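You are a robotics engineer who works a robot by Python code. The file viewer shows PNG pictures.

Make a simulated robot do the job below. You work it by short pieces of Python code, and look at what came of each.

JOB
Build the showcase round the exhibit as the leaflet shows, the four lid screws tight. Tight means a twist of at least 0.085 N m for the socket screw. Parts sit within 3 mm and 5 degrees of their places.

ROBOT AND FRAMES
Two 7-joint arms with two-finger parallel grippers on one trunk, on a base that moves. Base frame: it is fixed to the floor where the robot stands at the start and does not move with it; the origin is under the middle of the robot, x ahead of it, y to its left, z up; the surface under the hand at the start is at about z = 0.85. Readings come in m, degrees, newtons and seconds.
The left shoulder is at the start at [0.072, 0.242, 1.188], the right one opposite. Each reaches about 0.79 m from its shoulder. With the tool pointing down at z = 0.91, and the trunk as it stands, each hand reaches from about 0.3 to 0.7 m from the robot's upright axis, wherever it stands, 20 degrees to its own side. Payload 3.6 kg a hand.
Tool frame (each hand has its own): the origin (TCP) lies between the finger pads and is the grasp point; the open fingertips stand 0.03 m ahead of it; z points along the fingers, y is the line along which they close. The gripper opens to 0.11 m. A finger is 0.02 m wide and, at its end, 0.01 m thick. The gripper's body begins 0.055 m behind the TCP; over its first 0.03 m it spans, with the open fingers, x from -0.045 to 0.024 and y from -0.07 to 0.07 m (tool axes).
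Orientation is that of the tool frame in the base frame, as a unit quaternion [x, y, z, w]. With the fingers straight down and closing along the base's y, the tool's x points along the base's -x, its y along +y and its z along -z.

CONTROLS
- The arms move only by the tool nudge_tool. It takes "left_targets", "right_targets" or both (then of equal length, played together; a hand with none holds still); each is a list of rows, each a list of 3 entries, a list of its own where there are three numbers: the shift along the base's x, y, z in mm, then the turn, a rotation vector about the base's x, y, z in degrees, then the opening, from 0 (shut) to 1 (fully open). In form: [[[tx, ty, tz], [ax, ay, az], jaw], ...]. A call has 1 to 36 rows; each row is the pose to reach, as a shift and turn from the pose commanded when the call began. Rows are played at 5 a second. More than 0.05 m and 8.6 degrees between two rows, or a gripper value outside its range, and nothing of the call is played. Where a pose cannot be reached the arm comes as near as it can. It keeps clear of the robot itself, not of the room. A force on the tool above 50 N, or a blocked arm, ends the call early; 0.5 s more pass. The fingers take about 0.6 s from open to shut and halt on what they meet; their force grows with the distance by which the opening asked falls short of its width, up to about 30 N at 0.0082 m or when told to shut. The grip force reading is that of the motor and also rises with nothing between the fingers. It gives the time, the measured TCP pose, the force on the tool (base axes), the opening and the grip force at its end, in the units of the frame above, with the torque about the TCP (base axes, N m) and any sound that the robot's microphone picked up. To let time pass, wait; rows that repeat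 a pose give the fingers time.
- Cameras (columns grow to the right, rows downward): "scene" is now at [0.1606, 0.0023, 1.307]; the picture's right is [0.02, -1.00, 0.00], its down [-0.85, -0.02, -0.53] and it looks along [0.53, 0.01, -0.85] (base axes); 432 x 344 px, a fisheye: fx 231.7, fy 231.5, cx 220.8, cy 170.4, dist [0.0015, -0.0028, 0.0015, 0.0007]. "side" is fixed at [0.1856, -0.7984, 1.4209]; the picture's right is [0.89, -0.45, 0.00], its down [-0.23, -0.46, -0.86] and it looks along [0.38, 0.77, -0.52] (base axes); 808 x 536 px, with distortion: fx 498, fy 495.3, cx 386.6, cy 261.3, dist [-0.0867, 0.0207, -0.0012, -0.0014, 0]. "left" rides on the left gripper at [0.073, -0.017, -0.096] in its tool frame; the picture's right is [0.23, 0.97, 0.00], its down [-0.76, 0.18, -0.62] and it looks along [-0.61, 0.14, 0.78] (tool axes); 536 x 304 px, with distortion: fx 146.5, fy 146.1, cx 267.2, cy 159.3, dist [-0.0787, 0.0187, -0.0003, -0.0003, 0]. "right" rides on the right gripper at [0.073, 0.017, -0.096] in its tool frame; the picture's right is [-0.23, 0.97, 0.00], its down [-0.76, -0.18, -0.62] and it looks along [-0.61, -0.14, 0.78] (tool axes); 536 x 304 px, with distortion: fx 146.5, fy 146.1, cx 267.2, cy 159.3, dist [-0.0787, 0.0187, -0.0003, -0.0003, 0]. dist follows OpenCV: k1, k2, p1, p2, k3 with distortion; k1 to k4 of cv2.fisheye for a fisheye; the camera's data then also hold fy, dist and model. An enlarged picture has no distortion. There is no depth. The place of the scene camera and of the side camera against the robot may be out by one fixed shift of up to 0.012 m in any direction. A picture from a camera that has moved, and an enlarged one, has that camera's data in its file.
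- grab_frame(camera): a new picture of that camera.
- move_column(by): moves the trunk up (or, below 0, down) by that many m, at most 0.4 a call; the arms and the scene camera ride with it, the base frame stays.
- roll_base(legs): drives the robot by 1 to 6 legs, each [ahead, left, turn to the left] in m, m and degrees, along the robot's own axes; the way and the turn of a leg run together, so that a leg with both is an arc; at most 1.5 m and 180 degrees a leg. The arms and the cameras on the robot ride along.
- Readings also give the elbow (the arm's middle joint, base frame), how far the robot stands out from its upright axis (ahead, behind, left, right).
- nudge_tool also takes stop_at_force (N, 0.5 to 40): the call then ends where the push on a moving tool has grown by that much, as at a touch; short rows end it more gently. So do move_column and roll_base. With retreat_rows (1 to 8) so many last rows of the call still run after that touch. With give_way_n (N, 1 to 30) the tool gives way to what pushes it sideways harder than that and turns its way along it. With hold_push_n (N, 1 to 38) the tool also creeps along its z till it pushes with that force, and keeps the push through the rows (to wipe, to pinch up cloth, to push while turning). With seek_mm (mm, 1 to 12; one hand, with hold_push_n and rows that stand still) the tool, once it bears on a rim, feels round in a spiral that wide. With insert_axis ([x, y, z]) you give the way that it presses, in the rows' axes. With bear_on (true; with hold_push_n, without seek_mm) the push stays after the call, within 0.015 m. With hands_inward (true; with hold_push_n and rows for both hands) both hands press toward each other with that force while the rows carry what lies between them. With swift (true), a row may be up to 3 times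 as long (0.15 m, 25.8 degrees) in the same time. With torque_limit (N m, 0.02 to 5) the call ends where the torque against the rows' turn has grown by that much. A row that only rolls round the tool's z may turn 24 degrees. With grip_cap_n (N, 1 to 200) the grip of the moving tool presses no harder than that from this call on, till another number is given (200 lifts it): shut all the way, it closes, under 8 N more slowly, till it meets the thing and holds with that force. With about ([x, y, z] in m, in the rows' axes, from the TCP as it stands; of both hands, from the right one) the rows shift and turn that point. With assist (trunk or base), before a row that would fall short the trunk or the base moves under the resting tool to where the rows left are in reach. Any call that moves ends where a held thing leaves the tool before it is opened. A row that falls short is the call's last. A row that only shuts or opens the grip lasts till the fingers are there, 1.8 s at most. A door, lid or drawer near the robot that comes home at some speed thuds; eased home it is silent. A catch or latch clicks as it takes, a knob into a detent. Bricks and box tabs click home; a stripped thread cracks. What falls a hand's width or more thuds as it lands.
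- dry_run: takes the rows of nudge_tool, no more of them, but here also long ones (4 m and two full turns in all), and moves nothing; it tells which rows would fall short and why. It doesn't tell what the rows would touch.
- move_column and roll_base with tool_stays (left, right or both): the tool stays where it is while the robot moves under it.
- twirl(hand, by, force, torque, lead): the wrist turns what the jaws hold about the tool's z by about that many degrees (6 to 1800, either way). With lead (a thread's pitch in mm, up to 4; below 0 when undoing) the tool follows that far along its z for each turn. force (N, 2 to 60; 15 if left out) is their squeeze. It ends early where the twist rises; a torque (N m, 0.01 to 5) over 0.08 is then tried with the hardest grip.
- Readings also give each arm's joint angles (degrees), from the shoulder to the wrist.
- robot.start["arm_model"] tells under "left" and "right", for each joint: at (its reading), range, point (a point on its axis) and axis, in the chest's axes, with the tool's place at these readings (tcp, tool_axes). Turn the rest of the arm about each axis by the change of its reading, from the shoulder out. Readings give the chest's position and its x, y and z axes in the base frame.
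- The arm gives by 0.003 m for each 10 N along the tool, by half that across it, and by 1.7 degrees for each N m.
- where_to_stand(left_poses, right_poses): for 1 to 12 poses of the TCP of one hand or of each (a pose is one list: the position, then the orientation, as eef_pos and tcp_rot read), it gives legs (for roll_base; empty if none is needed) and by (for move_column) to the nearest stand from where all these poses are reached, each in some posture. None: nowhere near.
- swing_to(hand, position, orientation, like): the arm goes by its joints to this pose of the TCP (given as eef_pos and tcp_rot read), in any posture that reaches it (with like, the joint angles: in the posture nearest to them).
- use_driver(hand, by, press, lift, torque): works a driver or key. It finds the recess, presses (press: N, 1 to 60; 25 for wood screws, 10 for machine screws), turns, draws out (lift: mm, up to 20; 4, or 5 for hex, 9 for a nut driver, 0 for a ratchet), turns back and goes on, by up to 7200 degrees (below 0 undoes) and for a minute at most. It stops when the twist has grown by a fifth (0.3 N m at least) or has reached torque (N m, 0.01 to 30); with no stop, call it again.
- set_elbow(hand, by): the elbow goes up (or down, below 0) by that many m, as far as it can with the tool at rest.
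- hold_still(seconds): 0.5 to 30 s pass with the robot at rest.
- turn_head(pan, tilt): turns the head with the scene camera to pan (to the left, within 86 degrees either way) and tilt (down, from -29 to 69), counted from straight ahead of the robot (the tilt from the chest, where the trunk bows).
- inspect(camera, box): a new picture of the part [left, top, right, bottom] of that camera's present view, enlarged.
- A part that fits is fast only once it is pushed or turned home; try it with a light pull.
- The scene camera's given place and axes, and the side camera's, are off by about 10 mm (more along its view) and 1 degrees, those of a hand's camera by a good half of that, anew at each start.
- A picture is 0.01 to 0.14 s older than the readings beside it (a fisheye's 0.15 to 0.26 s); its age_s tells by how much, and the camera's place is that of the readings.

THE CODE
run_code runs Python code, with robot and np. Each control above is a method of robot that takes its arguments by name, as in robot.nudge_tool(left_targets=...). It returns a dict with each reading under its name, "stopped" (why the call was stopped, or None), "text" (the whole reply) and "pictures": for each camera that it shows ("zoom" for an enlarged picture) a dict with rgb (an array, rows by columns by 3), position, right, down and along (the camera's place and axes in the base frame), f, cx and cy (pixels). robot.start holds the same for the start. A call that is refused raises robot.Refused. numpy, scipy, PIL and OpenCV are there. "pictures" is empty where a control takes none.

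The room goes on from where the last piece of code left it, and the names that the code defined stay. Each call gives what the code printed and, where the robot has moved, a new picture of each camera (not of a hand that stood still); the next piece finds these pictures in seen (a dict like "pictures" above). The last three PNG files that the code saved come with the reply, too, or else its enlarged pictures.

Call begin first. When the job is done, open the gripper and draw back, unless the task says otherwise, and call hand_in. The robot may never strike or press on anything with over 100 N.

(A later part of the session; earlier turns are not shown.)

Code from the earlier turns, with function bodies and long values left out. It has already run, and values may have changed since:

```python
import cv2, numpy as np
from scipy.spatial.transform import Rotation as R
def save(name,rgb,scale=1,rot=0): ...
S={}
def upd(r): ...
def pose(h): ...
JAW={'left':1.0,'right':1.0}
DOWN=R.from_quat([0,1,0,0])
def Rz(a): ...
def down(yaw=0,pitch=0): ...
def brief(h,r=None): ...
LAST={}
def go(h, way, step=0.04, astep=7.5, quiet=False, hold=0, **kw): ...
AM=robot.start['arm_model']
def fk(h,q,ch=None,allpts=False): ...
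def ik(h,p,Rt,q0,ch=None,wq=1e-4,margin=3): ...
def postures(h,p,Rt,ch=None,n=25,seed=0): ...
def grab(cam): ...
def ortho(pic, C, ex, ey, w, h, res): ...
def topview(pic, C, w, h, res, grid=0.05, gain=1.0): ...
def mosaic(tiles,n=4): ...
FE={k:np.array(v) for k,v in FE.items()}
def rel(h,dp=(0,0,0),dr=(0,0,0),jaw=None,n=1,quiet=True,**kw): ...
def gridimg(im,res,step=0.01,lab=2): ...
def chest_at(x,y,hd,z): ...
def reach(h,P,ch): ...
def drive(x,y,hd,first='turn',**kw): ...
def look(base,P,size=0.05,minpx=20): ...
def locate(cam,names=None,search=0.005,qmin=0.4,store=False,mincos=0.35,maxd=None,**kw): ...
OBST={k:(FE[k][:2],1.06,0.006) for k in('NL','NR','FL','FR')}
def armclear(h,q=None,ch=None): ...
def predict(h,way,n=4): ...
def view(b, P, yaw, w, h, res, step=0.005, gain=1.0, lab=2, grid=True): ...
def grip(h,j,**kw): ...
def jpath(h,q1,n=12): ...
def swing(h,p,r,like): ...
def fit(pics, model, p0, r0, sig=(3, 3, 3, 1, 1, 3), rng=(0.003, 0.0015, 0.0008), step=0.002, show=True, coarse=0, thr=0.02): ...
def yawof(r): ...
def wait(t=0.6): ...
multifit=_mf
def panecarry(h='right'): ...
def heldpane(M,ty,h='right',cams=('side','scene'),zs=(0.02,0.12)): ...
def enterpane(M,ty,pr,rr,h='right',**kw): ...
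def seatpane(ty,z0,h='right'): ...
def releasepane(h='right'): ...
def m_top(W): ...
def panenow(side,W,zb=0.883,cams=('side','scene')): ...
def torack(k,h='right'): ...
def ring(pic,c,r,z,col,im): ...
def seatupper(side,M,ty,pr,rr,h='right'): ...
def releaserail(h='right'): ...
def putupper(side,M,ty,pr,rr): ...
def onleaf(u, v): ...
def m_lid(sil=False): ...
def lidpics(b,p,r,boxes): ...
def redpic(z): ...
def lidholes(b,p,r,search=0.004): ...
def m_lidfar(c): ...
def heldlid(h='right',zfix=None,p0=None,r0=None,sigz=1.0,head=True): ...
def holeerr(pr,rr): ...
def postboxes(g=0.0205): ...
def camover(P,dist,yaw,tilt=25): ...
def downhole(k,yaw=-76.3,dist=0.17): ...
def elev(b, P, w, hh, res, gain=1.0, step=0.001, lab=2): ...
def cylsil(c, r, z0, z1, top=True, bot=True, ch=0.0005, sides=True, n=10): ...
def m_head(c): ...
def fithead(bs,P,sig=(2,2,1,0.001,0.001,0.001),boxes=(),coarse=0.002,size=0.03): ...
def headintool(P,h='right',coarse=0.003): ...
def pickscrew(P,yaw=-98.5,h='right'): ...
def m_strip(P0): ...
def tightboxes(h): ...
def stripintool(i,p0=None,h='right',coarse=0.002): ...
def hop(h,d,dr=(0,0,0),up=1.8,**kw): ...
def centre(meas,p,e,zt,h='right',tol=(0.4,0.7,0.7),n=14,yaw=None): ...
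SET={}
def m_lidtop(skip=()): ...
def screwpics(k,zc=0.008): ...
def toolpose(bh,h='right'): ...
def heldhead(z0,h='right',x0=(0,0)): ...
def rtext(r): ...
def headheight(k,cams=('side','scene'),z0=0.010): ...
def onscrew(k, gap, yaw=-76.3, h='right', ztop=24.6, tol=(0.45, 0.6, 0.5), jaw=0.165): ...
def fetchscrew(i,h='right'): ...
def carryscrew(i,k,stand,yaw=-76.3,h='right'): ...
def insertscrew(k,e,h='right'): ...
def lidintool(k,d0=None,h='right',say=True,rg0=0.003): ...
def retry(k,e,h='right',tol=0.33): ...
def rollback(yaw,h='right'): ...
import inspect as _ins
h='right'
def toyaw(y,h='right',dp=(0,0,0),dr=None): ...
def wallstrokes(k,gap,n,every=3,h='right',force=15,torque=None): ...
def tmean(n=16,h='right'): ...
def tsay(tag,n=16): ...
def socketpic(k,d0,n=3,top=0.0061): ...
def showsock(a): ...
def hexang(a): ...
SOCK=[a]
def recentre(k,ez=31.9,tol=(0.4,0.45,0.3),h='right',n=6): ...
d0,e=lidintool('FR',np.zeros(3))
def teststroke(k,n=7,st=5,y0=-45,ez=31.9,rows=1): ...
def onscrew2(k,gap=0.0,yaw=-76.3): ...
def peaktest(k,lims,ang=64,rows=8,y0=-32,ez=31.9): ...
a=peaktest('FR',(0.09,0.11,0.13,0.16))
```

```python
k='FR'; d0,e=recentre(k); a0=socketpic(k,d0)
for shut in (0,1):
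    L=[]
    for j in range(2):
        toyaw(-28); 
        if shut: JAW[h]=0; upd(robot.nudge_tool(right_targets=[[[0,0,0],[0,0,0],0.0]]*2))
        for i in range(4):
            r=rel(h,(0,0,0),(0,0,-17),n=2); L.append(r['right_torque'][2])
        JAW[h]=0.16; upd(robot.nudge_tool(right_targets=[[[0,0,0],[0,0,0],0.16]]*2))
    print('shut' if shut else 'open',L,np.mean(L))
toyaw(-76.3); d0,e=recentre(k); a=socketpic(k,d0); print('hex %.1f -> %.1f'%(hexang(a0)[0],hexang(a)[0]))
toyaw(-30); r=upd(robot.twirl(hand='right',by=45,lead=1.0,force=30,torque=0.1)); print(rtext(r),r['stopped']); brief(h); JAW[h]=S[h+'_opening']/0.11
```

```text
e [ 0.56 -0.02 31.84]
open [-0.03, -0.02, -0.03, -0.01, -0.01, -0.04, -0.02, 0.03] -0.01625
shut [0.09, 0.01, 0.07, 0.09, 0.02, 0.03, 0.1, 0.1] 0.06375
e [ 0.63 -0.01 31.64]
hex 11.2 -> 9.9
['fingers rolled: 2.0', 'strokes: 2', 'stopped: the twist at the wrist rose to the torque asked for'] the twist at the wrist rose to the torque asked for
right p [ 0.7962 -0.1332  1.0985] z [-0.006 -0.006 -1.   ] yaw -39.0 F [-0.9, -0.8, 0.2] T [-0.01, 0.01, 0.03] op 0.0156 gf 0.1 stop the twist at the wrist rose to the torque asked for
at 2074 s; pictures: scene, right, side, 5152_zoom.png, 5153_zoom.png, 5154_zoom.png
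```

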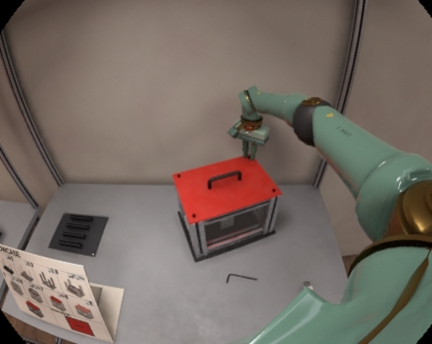

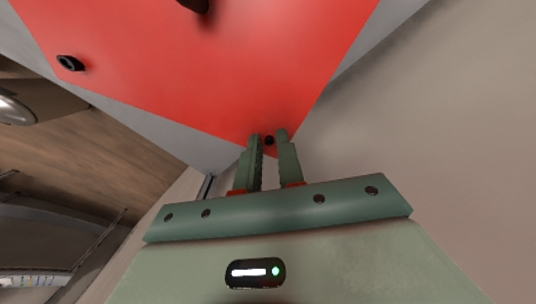

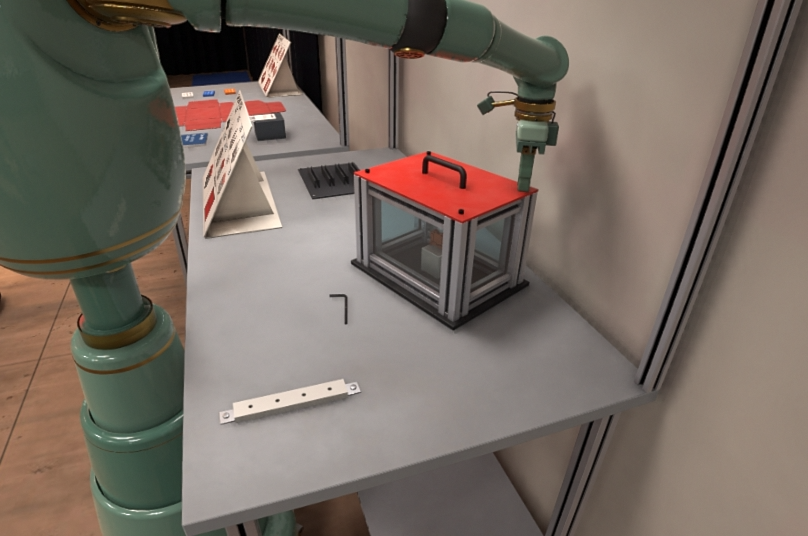

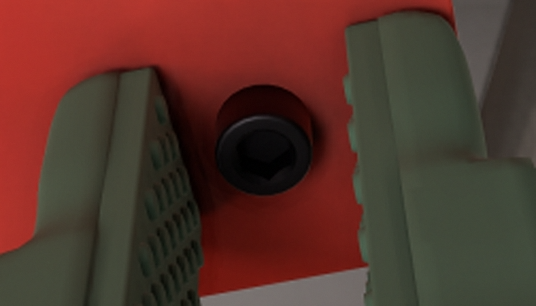

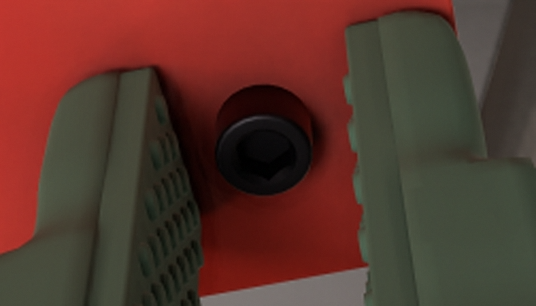

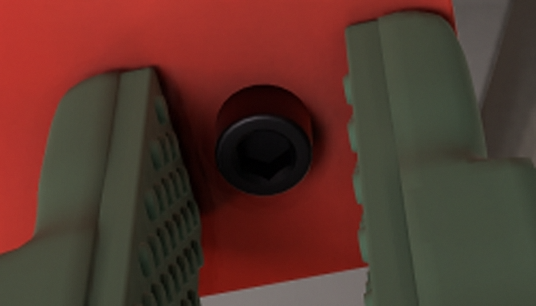

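```python
for tq in (0.13,0.16):
    toyaw(-76.3); d0,e=recentre(k); a=socketpic(k,d0); print('hex %.1f'%hexang(a)[0])
    toyaw(-30); r=upd(robot.twirl(hand='right',by=45,lead=1.0,force=30,torque=tq)); print(tq,rtext(r)); brief(h); JAW[h]=S[h+'_opening']/0.11
toyaw(-76.3); d0,e=recentre(k); a=socketpic(k,d0); print('hex %.1f'%hexang(a)[0]); save('z',showsock(a))
```

```text
e [ 1.43  0.   31.01]
hex 8.7
0.13 ['fingers rolled: 45.0', 'strokes: 1']
right p [ 0.7967 -0.1363  1.0977] z [ 0.001  0.004 -1.   ] yaw -74.9 F [0.1, 0.0, -0.2] T [-0.02, -0.01, 0.05] op 0.0162 gf 0.1 stop None
e [ 0.97 -0.23 32.14]
hex 8.2
0.16 ['fingers rolled: 45.0', 'strokes: 1']
right p [ 0.7957 -0.1351  1.0971] z [-0.002 -0.006 -1.   ] yaw -75.0 F [-0.7, -0.7, 0.3] T [0.01, 0.02, 0.03] op 0.0162 gf 0.2 stop None
e [ 0.89 -0.22 31.9 ]
hex 7.9
at 2105 s; pictures: scene, right, side, z.png
```

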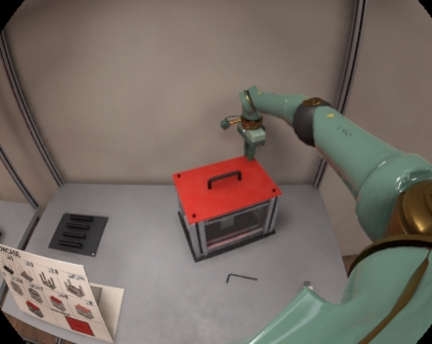

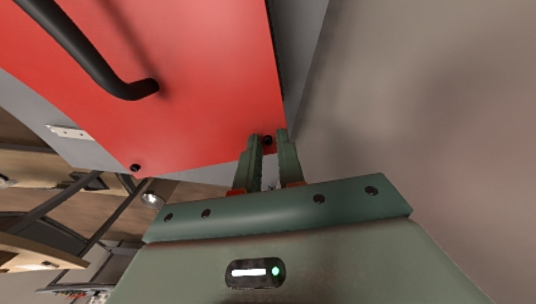

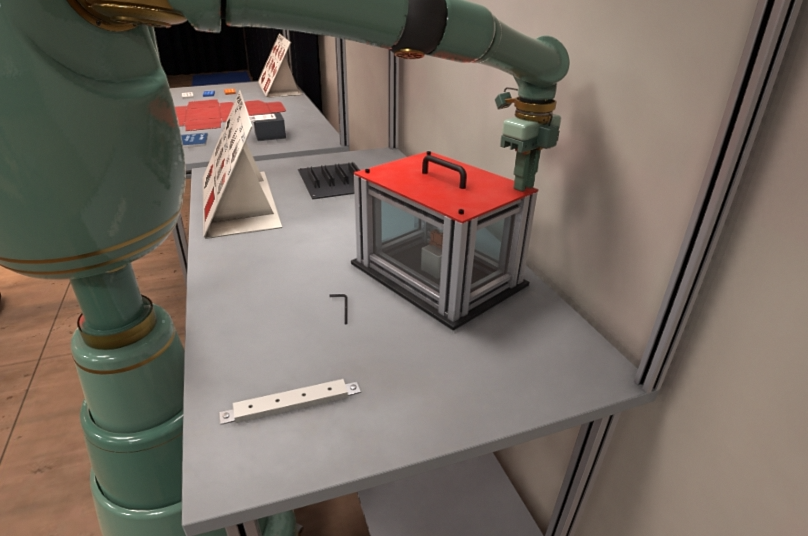

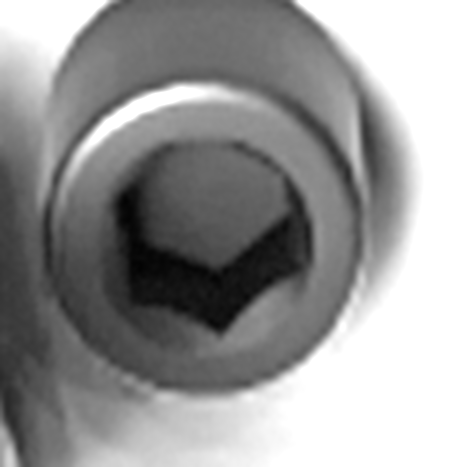

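```python
HEX={'FR':hexang(a)[0]}; SET['FR']=0.0
pt,q=pose(h); go(h,[((pt[0],pt[1],1.17),None,0.165),((0.64,-0.08,1.17),down(-76.3))],step=0.035,quiet=True)
drive(0.072,0.08,28); upd(robot.turn_head(pan=-36,tilt=42))
def seat(k):
    e=onscrew2(k,SET[k]); r=upd(robot.twirl(hand='right',by=SET[k]*360+70,lead=1.0,force=30,torque=0.1)); print(rtext(r)); brief(h)
    JAW[h]=S[h+'_opening']/0.11; rel(h,(0,0,25),n=3); g=headheight(k,z0=0.007); SET[k]=g; save('z',mosaic(LAST['hp'],2))
seat('NL')
```

```text
base [0.0774, 0.0821, 28.1] None
hole in tool [ 0.71 -0.36 46.84] axis [-0.1  -0.07] n 43 in 1.00
hole in tool [ 1.77 -2.36 31.54] axis [-0.13  0.06] n 47 in 0.98
hole in tool [ 0.88  1.43 33.91] axis [-0.13 -0.  ] n 49 in 0.98
hole in tool [ 0.51  0.7  33.64] axis [-0.16 -0.02] n 48 in 0.96
hole in tool [ 1.28 -1.69 32.45] axis [-0.1   0.03] n 46 in 0.98
hole in tool [-0.18  0.66 34.53] axis [-0.17  0.08] n 46 in 0.91
hole in tool [ 1.12 -1.93 32.13] axis [-0.16  0.07] n 44 in 0.95
hole in tool [ 0.61  1.17 34.25] axis [-0.15 -0.  ] n 46 in 0.98
hole in tool [ 1.1  -0.14 33.18] axis [-0.18 -0.02] n 47 in 0.98
['fingers rolled: 450.0', 'strokes: 5', 'stopped: the twist at the wrist rose to the torque asked for']
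right p [0.5725 0.0676 1.0993] z [-0.011  0.    -1.   ] yaw -140.6 F [-0.2, 0.2, -0.5] T [-0.01, 0.05, 0.01] op 0.0155 gf 0.1 stop the twist at the wrist rose to the torque asked for
scene no landmarks
NL head top 6.12 above the lid, gap 0.12 [ 0.1  -0.03] [0.93]
at 2160 s; pictures: scene, right, left, side, z.png
```

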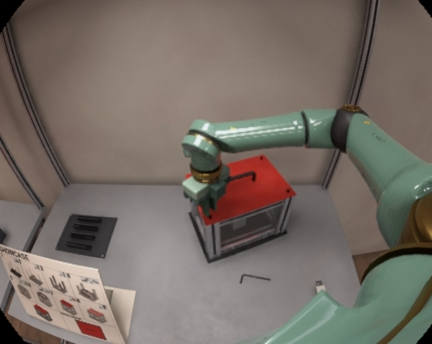

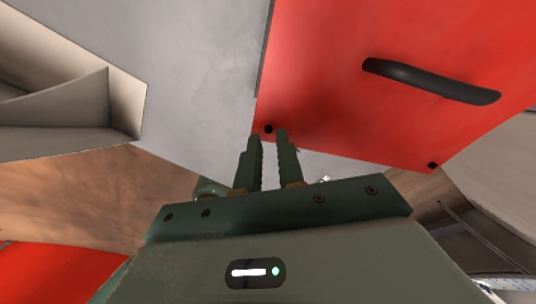

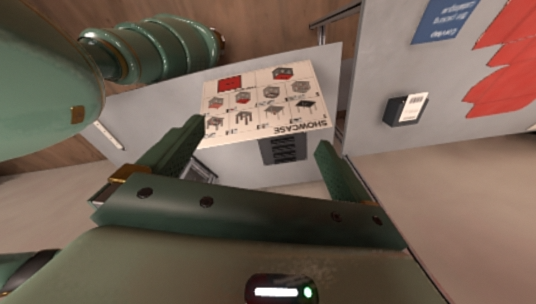

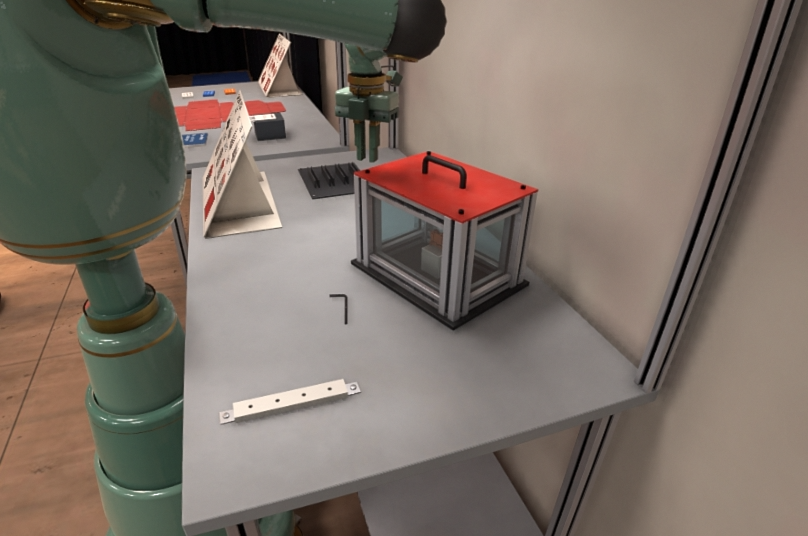

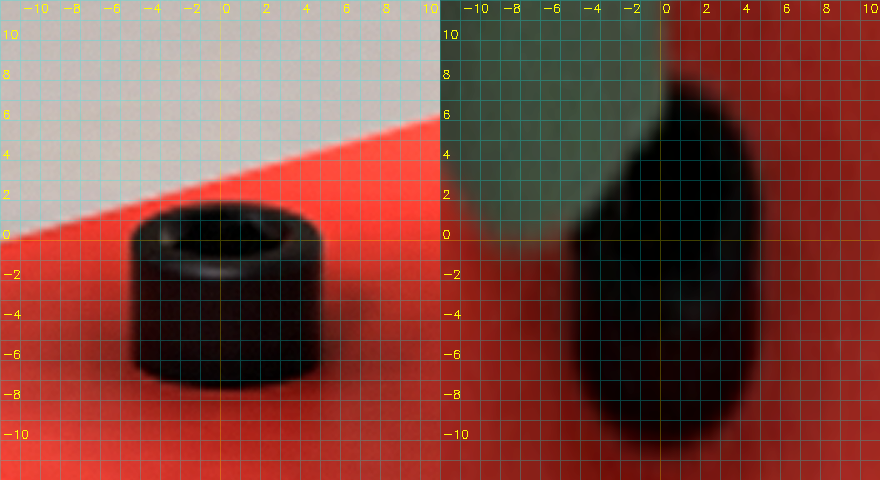

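```python
pt,q=pose(h); go(h,[((pt[0],pt[1],1.17),None,0.165),((0.60,0.03,1.17),down(-76.3))],step=0.035,quiet=True)
drive(0.072,0.08,32); upd(robot.turn_head(pan=-38,tilt=42))
seat('FL')
```

```text
base [0.0683, 0.0815, 32.0] None
hole in tool [ 2.64  1.95 46.  ] axis [-0.   -0.13] n 35 in 0.94
hole in tool [-1.19 -2.8  34.87] axis [-0.02 -0.12] n 37 in 0.89
hole in tool [ 0.05 -1.7  33.68] axis [ 0.05 -0.13] n 37 in 0.95
hole in tool [ 0.68  1.19 32.71] axis [ 0.01 -0.12] n 40 in 1.00
hole in tool [ 0.71 -1.26 34.11] axis [-0.03 -0.05] n 36 in 1.00
hole in tool [ 0.65 -1.14 33.57] axis [-0.04 -0.04] n 37 in 1.00
hole in tool [ 0.68 -0.48 34.12] axis [ 0.04 -0.08] n 38 in 1.00
hole in tool [ 1.13  1.66 32.67] axis [ 0.05 -0.09] n 40 in 1.00
hole in tool [ 0.44 -1.61 34.39] axis [-0.01 -0.11] n 38 in 1.00
['fingers rolled: 552.0', 'strokes: 5', 'stopped: the twist at the wrist rose to the torque asked for']
right p [0.7354 0.1091 1.0995] z [ 0.006 -0.005 -1.   ] yaw 103.6 F [0.1, 1.0, 0.4] T [0.01, 0.01, 0.01] op 0.0156 gf 0.1 stop the twist at the wrist rose to the torque asked for
FL head top 6.09 above the lid, gap 0.09 [ 0.05 -0.02] [1.0]
at 2217 s; pictures: scene, right, left, side, z.png
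```

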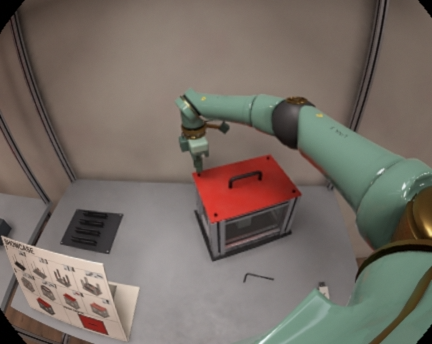

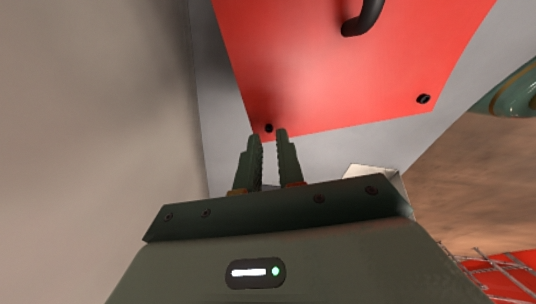

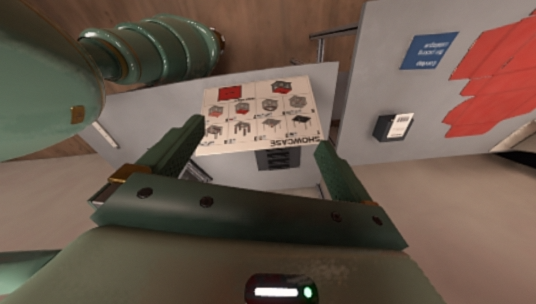

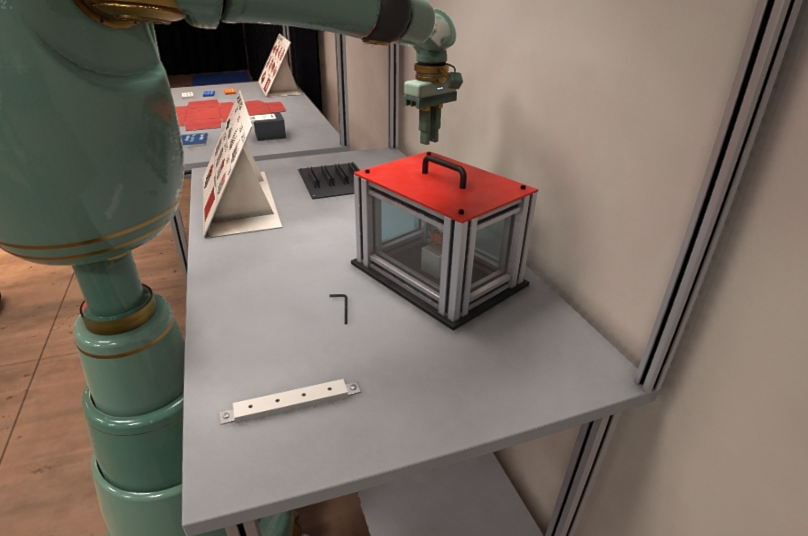

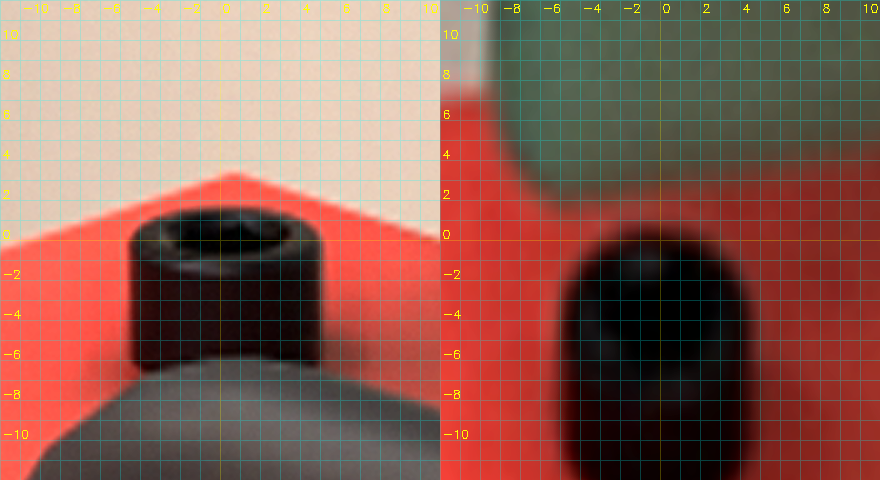

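```python
pt,q=pose(h); go(h,[((pt[0],pt[1],1.17),None,0.165),((0.64,0.0,1.17),down(193)),((0.60,-0.08,1.17),down(-76.3))],step=0.035,astep=8.4,quiet=True)
drive(0.066,0.055,26); upd(robot.turn_head(pan=-34,tilt=42))
seat('NR')
```

```text
base [0.0687, 0.0556, 25.9] None
hole in tool [ 0.82 -1.01 44.43] axis [ 0.1  -0.09] n 33 in 1.00
hole in tool [ 0.46  0.25 34.  ] axis [0.14 0.02] n 36 in 1.00
hole in tool [ 1.53 -0.1  32.97] axis [ 0.07 -0.04] n 36 in 1.00
hole in tool [ 0.02 -0.29 33.2 ] axis [ 0.12 -0.05] n 35 in 1.00
hole in tool [ 0.6  -0.85 33.03] axis [ 0.1  -0.04] n 36 in 1.00
['fingers rolled: 361.0', 'strokes: 4', 'stopped: the twist at the wrist rose to the torque asked for']
right p [ 0.6313 -0.174   1.0972] z [-0.004 -0.001 -1.   ] yaw 151.3 F [0.1, 0.3, 0.7] T [0.01, -0.01, -0.03] op 0.0155 gf 0.1 stop the twist at the wrist rose to the torque asked for
NR head top 6.13 above the lid, gap 0.13 [ 0.25 -0.15] [0.98]
at 2258 s; pictures: scene, right, left, side, z.png
```

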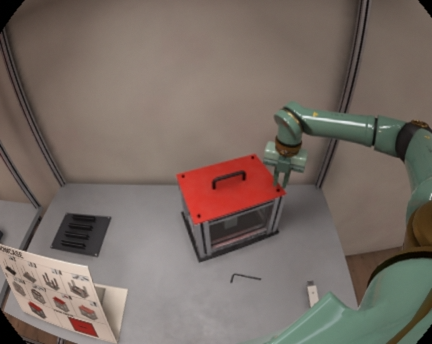

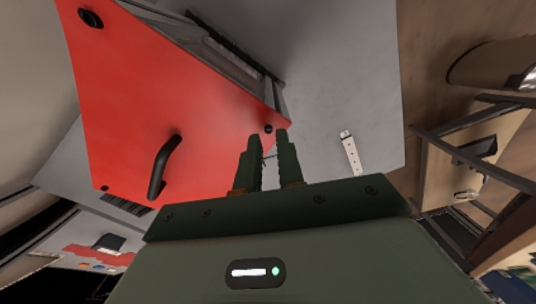

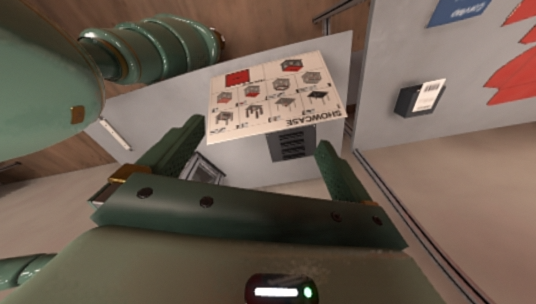

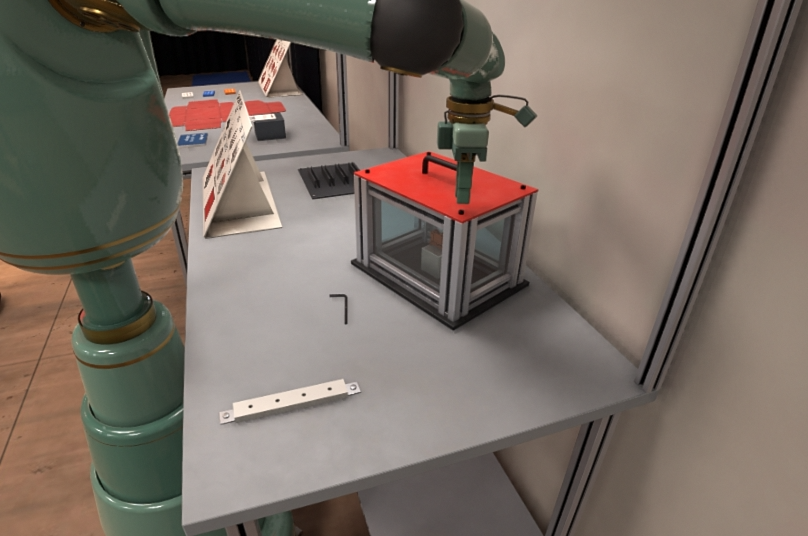

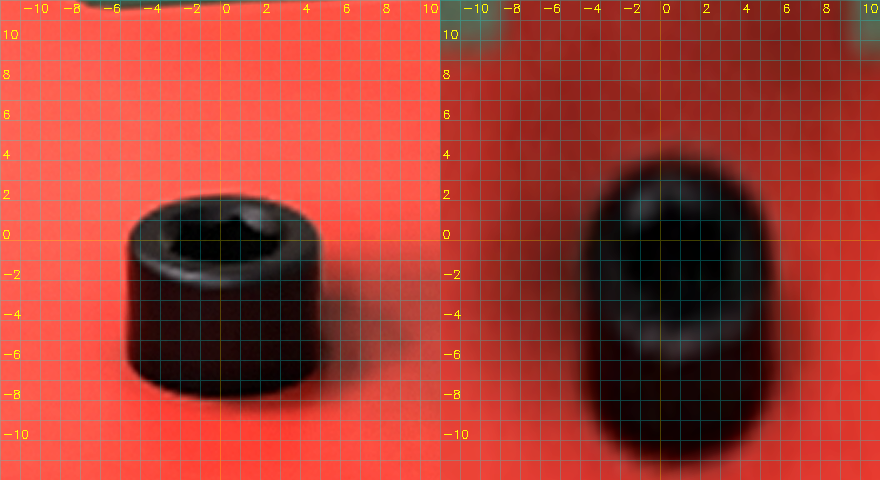

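```python
pt,q=pose(h); go(h,[((pt[0],pt[1],1.17),None,0.165),((0.56,-0.2,1.17),down(215)),((0.50,-0.22,1.17),down(-76.3))],step=0.035,astep=8.4,quiet=True)
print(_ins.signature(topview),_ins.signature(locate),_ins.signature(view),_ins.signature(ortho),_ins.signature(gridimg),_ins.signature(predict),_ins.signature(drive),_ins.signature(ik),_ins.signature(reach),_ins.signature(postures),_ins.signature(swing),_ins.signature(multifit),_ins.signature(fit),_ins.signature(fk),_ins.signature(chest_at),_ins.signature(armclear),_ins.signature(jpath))
print({k_:np.round(v,4).tolist() for k_,v in FE.items()})
s=grab('side'); KP=np.array([0.46,-0.05,0.8525])
im=ortho(look(s,KP,0.14),KP,[1,0,0],[0,1,0],0.14,0.14,0.0002); save('z',gridimg(im,0.0002,0.01,1))
```

```text
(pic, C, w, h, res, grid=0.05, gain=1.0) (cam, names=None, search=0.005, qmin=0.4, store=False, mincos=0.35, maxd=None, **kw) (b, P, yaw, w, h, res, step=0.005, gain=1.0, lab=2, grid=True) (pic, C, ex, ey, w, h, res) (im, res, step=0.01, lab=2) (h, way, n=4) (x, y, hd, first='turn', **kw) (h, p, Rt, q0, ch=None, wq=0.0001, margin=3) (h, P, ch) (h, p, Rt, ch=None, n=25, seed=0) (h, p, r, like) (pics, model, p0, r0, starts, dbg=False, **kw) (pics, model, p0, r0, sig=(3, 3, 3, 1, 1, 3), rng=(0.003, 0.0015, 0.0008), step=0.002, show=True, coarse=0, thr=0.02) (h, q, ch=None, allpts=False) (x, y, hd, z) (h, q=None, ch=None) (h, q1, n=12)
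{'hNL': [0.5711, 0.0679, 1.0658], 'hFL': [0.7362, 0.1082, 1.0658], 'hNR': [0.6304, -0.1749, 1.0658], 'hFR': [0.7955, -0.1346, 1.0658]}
at 2262 s; pictures: scene, right, side, z.png
```

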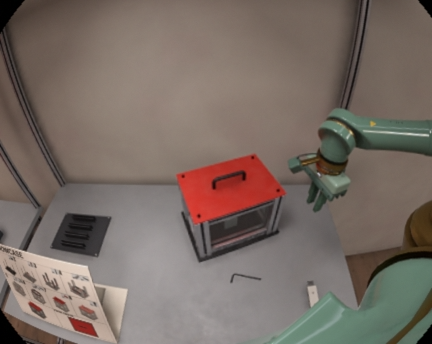

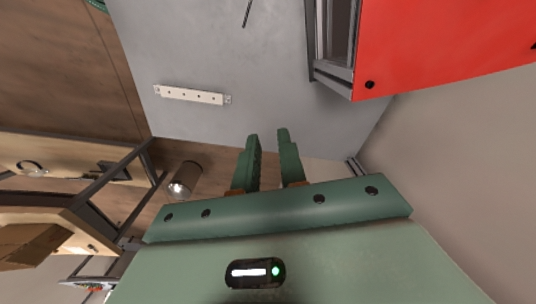

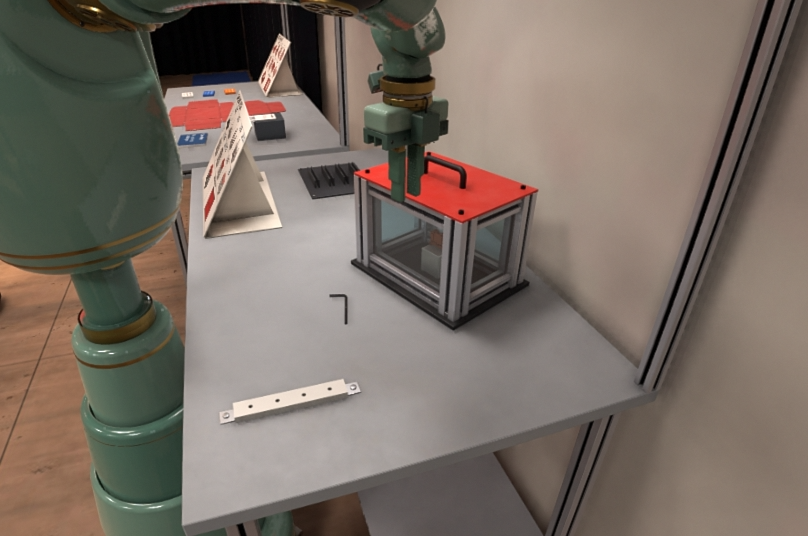

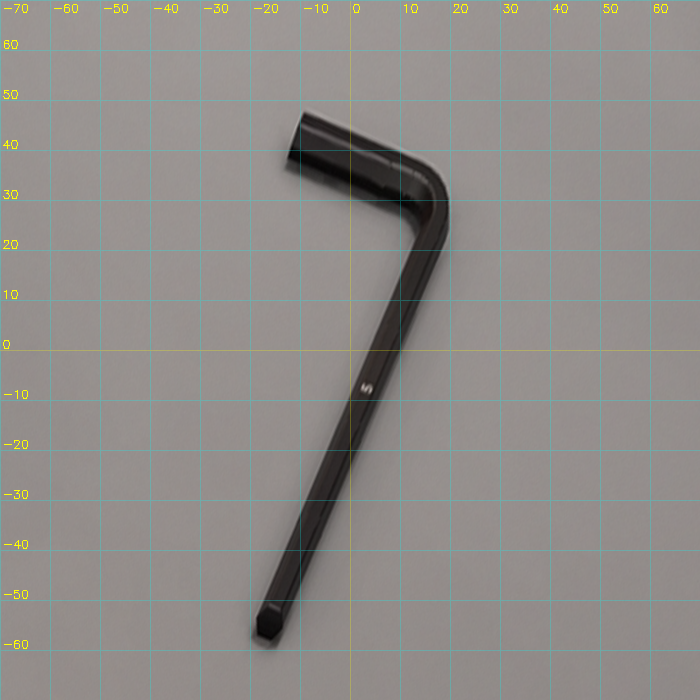

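```python
print(AM['left']['range'],AM['right']['range'])
KB=np.array([0.46+0.0185,-0.05+0.0305,0.8529]); KT=np.array([0.46-0.016,-0.05-0.0545,0.8529]); KU=(KT-KB)/np.linalg.norm(KT-KB); print(np.degrees(np.arctan2(KU[1],KU[0])),np.linalg.norm(KT-KB))
def Lhand(psi,sx):
    u=Rz(psi).apply([1,0,0]); v=np.array([0,0,-1.]); z=np.cross(u,v); x=sx*u; return R.from_matrix(np.array([x,np.cross(z,x),z]).T)
def track(h,q,way,ch,n=8):
    p0,R0=fk(h,q,ch); r0=R.from_matrix(R0); rg=np.array(AM[h]['range']); mm=999; em=0; out=[]
    for p,r in way:
        rv=(r*r0.inv()).as_rotvec()
        for t in np.linspace(0,1,n+1)[1:]:
            q,e=ik(h,p0+(p-p0)*t,R.from_rotvec(rv*t)*r0,q,ch); em=max(em,e); mm=min(mm,np.min(np.minimum(q-rg[:,0],rg[:,1]-q)))
        out.append((np.round(q),np.round(fk(h,q,ch,True)[2][3],2))); p0,r0=p,r
    return mm,em,out
ch=chest_at(-0.02,0.0,0,1.33); G=KT-KU*0.013+[0,0,0.029]
for sx,yaw in((1,68),(-1,-112)):
    ps=postures('left',G,down(yaw),ch,n=14)
    print('yaw',yaw)
    for m,q,el in ps[:7]:
        res=[]
        for psi in(-130,-155,-180):
            rl=Lhand(psi,sx); H=np.array([0.36,-0.06,1.10])
            mm,em,o=track('left',q,[(G+[0,0,0.12],down(yaw)),(H,rl)],ch,n=6); res.append((psi,round(mm),round(em,4),o[-1][0].tolist(),o[-1][1].tolist()))
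        print(round(m),q,el); [print('    ',x) for x in res if x[2]<0.002]
```

```text
[[-66.0, 170.0], [-23.0, 147.0], [-147.0, 147.0], [2.0, 144.0], [-164.0, 164.0], [-164.0, 164.0], [-172.0, 172.0]] [[-66.0, 170.0], [-23.0, 147.0], [-147.0, 147.0], [2.0, 144.0], [-164.0, 164.0], [-164.0, 164.0], [-172.0, 172.0]]
-112.09136540936296 0.09173467174411212
yaw 68
yaw -112
at 2262 s; pictures: none, as the robot has not moved
```

```python
a=robot.inspect(camera='left',box=[20,0,290,152])['pictures']['zoom']['rgb']
b=robot.inspect(camera='side',box=[0,250,430,535])['pictures']['zoom']['rgb']
c=robot.inspect(camera='right',box=[0,0,270,152])['pictures']['zoom']['rgb']
save('z',mosaic([cv2.resize(np.clip(np.array(x,float)*1.4,0,255).astype(np.uint8),(900,540),interpolation=cv2.INTER_CUBIC) for x in (a,b,c)],2))
print(S['stands out'],OBST)
for st in((0.04,0.03,-25,1.37),(0.05,0.02,-12,1.33),(0.05,0.02,0,1.28),(0.0,0.03,-25,1.33)):
    ch=chest_at(*st); print(st,[(yaw,[(round(m),q.tolist()) for m,q,el in postures('left',G,down(yaw),ch,n=8)[:2]]) for yaw in(68,-112)])
```

```text
[0.515, 0.322, 0.556, 0.62] {'NL': (array([0.57201921, 0.06810543]), 1.061, 0.028), 'NR': (array([ 0.63119191, -0.17471069]), 1.061, 0.028), 'FL': (array([0.73660863, 0.10819405]), 1.061, 0.028), 'FR': (array([ 0.79573421, -0.13399763]), 1.061, 0.028), 'leaf0': (array([0.408, 0.343]), 1.115, 0.01), 'leaf1': (array([0.41363636, 0.38090909]), 1.115, 0.01), 'leaf2': (array([0.41927273, 0.41881818]), 1.115, 0.01), 'leaf3': (array([0.42490909, 0.45672727]), 1.115, 0.01), 'leaf4': (array([0.43054545, 0.49463636]), 1.115, 0.01), 'leaf5': (array([0.43618182, 0.53254545]), 1.115, 0.01), 'leaf6': (array([0.44181818, 0.57045455]), 1.115, 0.01), 'leaf7': (array([0.44745455, 0.60836364]), 1.115, 0.01), 'leaf8': (array([0.45309091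, 0.64627273]), 1.115, 0.01), 'leaf9': (array([0.45872727, 0.68418182]), 1.115, 0.01), 'leaf10': (array([0.46436364, 0.72209091]), 1.115, 0.01), 'leaf11': (array([0.47, 0.76]), 1.115, 0.01)}
(0.04, 0.03, -25, 1.37) [(68, [(8, [50.0, 14.0, -81.0, 72.0, -156.0, 90.0, -53.0]), (3, [27.0, 1.0, -40.0, 72.0, 161.0, 111.0, -85.0])]), (-112, [(15, [21.0, -8.0, -24.0, 72.0, 143.0, 113.0, 81.0]), (11, [51.0, 14.0, -84.0, 72.0, -153.0, 88.0, 129.0])])]
(0.05, 0.02, -12, 1.33) [(68, [(14, [59.0, 3.0, -90.0, 70.0, -150.0, 92.0, -56.0]), (5, [54.0, 2.0, -82.0, 70.0, -159.0, 98.0, -62.0])]), (-112, [(7, [26.0, -16.0, -32.0, 70.0, 138.0, 120.0, 74.0]), (6, [54.0, 3.0, -83.0, 70.0, -158.0, 98.0, 119.0])])]
(0.05, 0.02, 0, 1.28) [(68, [(13, [69.0, -10.0, -97.0, 65.0, -141.0, 94.0, -60.0]), (3, [42.0, -16.0, -57.0, 65.0, 161.0, 122.0, -95.0])]), (-112, [(13, [66.0, -10.0, -92.0, 65.0, -148.0, 98.0, 116.0]), (4, [38.0, -19.0, -50.0, 65.0, 150.0, 125.0, 78.0])])]
(0.0, 0.03, -25, 1.33) [(68, [(13, [57.0, 17.0, -82.0, 74.0, -151.0, 93.0, -56.0]), (5, [52.0, 16.0, -74.0, 74.0, -159.0, 98.0, -62.0])]), (-112, [(17, [29.0, -4.0, -27.0, 74.0, 147.0, 122.0, 79.0]), (4, [52.0, 16.0, -73.0, 74.0, -160.0, 99.0, 118.0])])]
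at 2262 s; pictures: z.png
```

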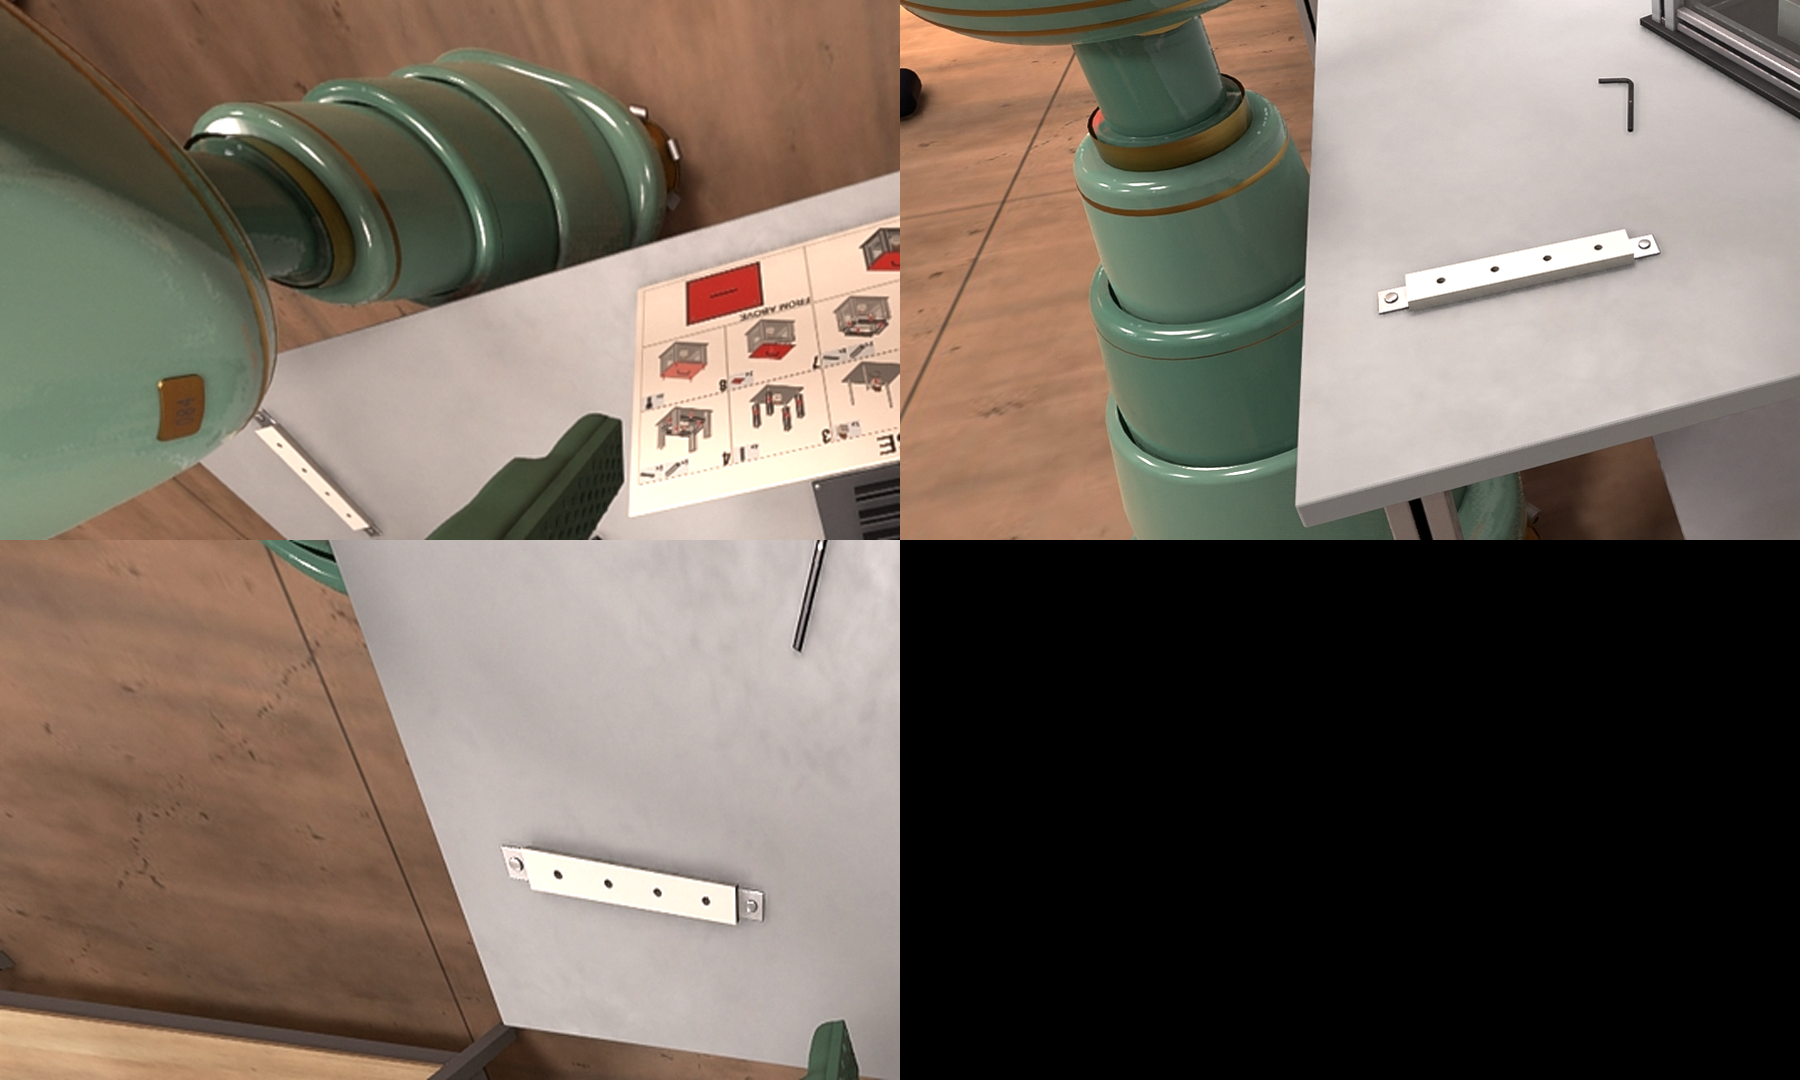

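```python
ST=(0.03,0.04,-25,1.35); ch=chest_at(*ST)
for sx,yaw in((1,68),(-1,-112)):
    ps=postures('left',G,down(yaw),ch,n=30,seed=1)
    print('yaw',yaw,len(ps)); seenq=[]
    for m,q,el in ps:
        if any(np.abs(q-x).max()<25 for x in seenq): continue
        seenq.append(q); print(round(m),q,el)
        for psi in(-140,-170,-200):
            rl=Lhand(psi,sx); H=np.array([0.40,-0.07,1.10])
            mm,em,o=track('left',q,[(G+[0,0,0.12],down(yaw)),(H,rl)],ch,n=6)
            if em<0.002: print('     ',psi,round(mm),o[-1][0].tolist(),o[-1][1].tolist())
for psi in(-140,-170,-200):
    H=np.array([0.40,-0.07,1.10])-Rz(psi).apply([0.075,0,0])+[0,0,0.018]
    print(psi,np.round(H,3),ik('right',H,down(psi),np.array(S['right_joint angles']),ch))
```

```text
yaw 68 12
35 [  70.   12. -110.   73. -127.   72.  -38.] [0.44 0.16 1.22]
      -200 5 [60.0, 51.0, -95.0, 106.0, -158.0, -37.0, -38.0] [0.43, 0.37, 1.23]
13 [  24.   -8.  -25.   73.   42. -118.  159.] [0.27 0.13 1.07]
yaw -112 13
37 [ 58.  14. -91.  73.  85. -86.   2.] [0.42 0.18 1.17]
      -140 14 [60.0, 37.0, -115.0, 127.0, -24.0, -95.0, 43.0] [0.43, 0.3, 1.19]
      -170 15 [34.0, 52.0, -75.0, 122.0, -74.0, -20.0, 38.0] [0.37, 0.4, 1.17]
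      -200 23 [65.0, 50.0, -103.0, 106.0, 11.0, 38.0, -65.0] [0.44, 0.36, 1.24]
31 [  74.   10. -116.   73.   96.  -67.    2.] [0.44 0.15 1.23]
      -140 14 [76.0, 28.0, -133.0, 127.0, -10.0, -113.0, 63.0] [0.46, 0.24, 1.25]
      -170 15 [67.0, 50.0, -115.0, 122.0, -65.0, -45.0, 54.0] [0.44, 0.36, 1.24]
      -200 23 [58.0, 51.0, -93.0, 106.0, 0.0, 37.0, -55.0] [0.42, 0.37, 1.22]
30 [  69.   12. -108.   73. -129.   73.  142.] [0.44 0.16 1.21]
      -200 6 [60.0, 51.0, -96.0, 106.0, -157.0, -37.0, 141.0] [0.43, 0.37, 1.23]
7 [ 29.  -1. -38.  73. 157. 116.  91.] [0.3  0.16 1.08]
      -140 7 [-2.0, 27.0, -46.0, 127.0, 118.0, 37.0, 144.0] [0.21, 0.36, 1.06]
6 [  51.   13.  -78.   73. -158.   94.  124.] [0.4  0.18 1.15]
      -200 3 [21.0, 39.0, -42.0, 106.0, -64.0, 50.0, -11.0] [0.33, 0.37, 1.11]
-140 [ 0.457 -0.022  1.118] (array([  84.89569725,  -10.82046263,  -87.63929619,   69.98967879, -134.76409009,  110.79800593,  -20.36145971]), np.float64(6.0830712269143075e-06))
-170 [ 0.474 -0.057  1.118] (array([  88.50933151,   -7.60192933,  -91.89400648,   67.96046186, -126.99191107,  105.49875591,    7.39901978]), np.float64(6.785102922536159e-06))
-200 [ 0.47  -0.096  1.118] (array([  88.32249718,   -1.34569748,  -91.36025977,   72.63693292, -127.63217515,  105.89443775,   35.61336891]), np.float64(7.649129907832722e-06))
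at 2262 s; pictures: none, as the robot has not moved
```

```python
q0=np.array([58,14,-91,73,85,-86,2.]); ch2=chest_at(0.03,0.04,-25,1.43)
for H in ([0.36,-0.16,1.15],[0.42,-0.18,1.15],[0.40,-0.22,1.2]):
  for psi in(-120,-135,-150):
    H=np.array(H); q1,_=ik('left',G+[0,0,0.12],down(-112),q0,ch2)
    mm,em,o=track('left',q1,[(H,Lhand(psi,-1))],ch2,n=8)
    Hr=H-Rz(psi).apply([0.066,0,0])+[0,0,0.017]; qr,er=ik('right',Hr,down(psi),np.array(S['right_joint angles']),ch2)
    print(H,psi,round(mm),round(em,4),o[-1][0],o[-1][1],'| R',np.round(qr),round(er,4))
drive(0.03,0.04,-25,first='move'); upd(robot.turn_head(pan=5,tilt=55)); brief('left'); brief('right')
predict('left',[((0.47,0.05,1.30),down(-112)),((0.449,-0.0925,1.15),down(-112)),((0.449,-0.0925,1.0),down(-112))])
```

```text
[ 0.36 -0.16  1.15] -120 29 0.0 [  52.    6. -111.  102.    6. -130.   58.] [0.37 0.15 1.23] | R [  77.    9.  -88.   93. -139.  111.  -37.] 0.0
[ 0.36 -0.16  1.15] -135 31 0.0 [  54.   14. -112.  109.  -13. -105.   46.] [0.39 0.19 1.24] | R [  78.    8.  -87.   89. -139.  110.  -25.] 0.0
[ 0.36 -0.16  1.15] -150 29 0.0 [  52.   24. -107.  111.  -32.  -76.   36.] [0.4  0.24 1.24] | R [  82.    9.  -92.   87. -131.  104.  -10.] 0.0
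[ 0.42 -0.18  1.15] -120 30 0.0 [  56.    7. -109.   96.    2. -116.   55.] [0.39 0.15 1.25] | R [  88.    3. -100.   75. -118.   95.  -41.] 0.0
[ 0.42 -0.18  1.15] -135 37 0.0 [  56.   16. -107.  101.  -16.  -91.   44.] [0.41 0.2  1.25] | R [  87.    2. -100.   70. -119.   96.  -31.] 0.0
[ 0.42 -0.18  1.15] -150 35 0.0 [  52.   25. -100.  103.  -36.  -62.   35.] [0.41 0.25 1.24] | R [  90.    2. -104.   67. -112.   92.  -18.] 0.0
[ 0.4  -0.22  1.2 ] -120 23 0.0 [  62.    0. -107.   96.   13. -122.   54.] [0.39 0.11 1.28] | R [  93.   12.  -98.   84. -117.  100.  -43.] 0.0
[ 0.4  -0.22  1.2 ] -135 32 0.0 [  62.    9. -106.  103.   -4.  -98.   42.] [0.41 0.15 1.28] | R [  92.   11.  -97.   80. -118.  101.  -32.] 0.0
[ 0.4  -0.22  1.2 ] -150 34 0.0 [  59.   18. -100.  106.  -22.  -69.   30.] [0.42 0.2  1.26] | R [  93.   11.  -98.   77. -116.  100.  -20.] 0.0
base [0.0284, 0.0348, -25.4] None
left p [0.5882 0.1729 1.3997] z [ 0.002 -0.004 -1.   ] yaw -85.2 F [-0.7, -0.1, 0.6] T [-0.01, 0.0, 0.02] op 0.1101 gf 0.0 stop None
right p [ 0.0869 -0.4706  1.1687] z [ 0.002  0.001 -1.   ] yaw -127.4 F [0.5, 0.0, -0.3] T [-0.04, -0.03, 0.0] op 0.0185 gf 0.0 stop None
[0.47 0.05 1.3 ] [ 103.   47.  -94.  114.  136. -112.   16.] err 0.0000 ('upper', 'leaf0', 0.282)
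[ 0.449 -0.092  1.15 ] [ 83.  21. -96.  93. 112. -98.  16.] err 0.0000 ('wrist', 'NR', 0.209)
[ 0.449 -0.092  1.   ] [  67.   15. -100.   77.   94.  -83.    4.] err 0.0000 ('wrist', 'NR', 0.133)
at 2267 s; pictures: scene, right, left, side
```

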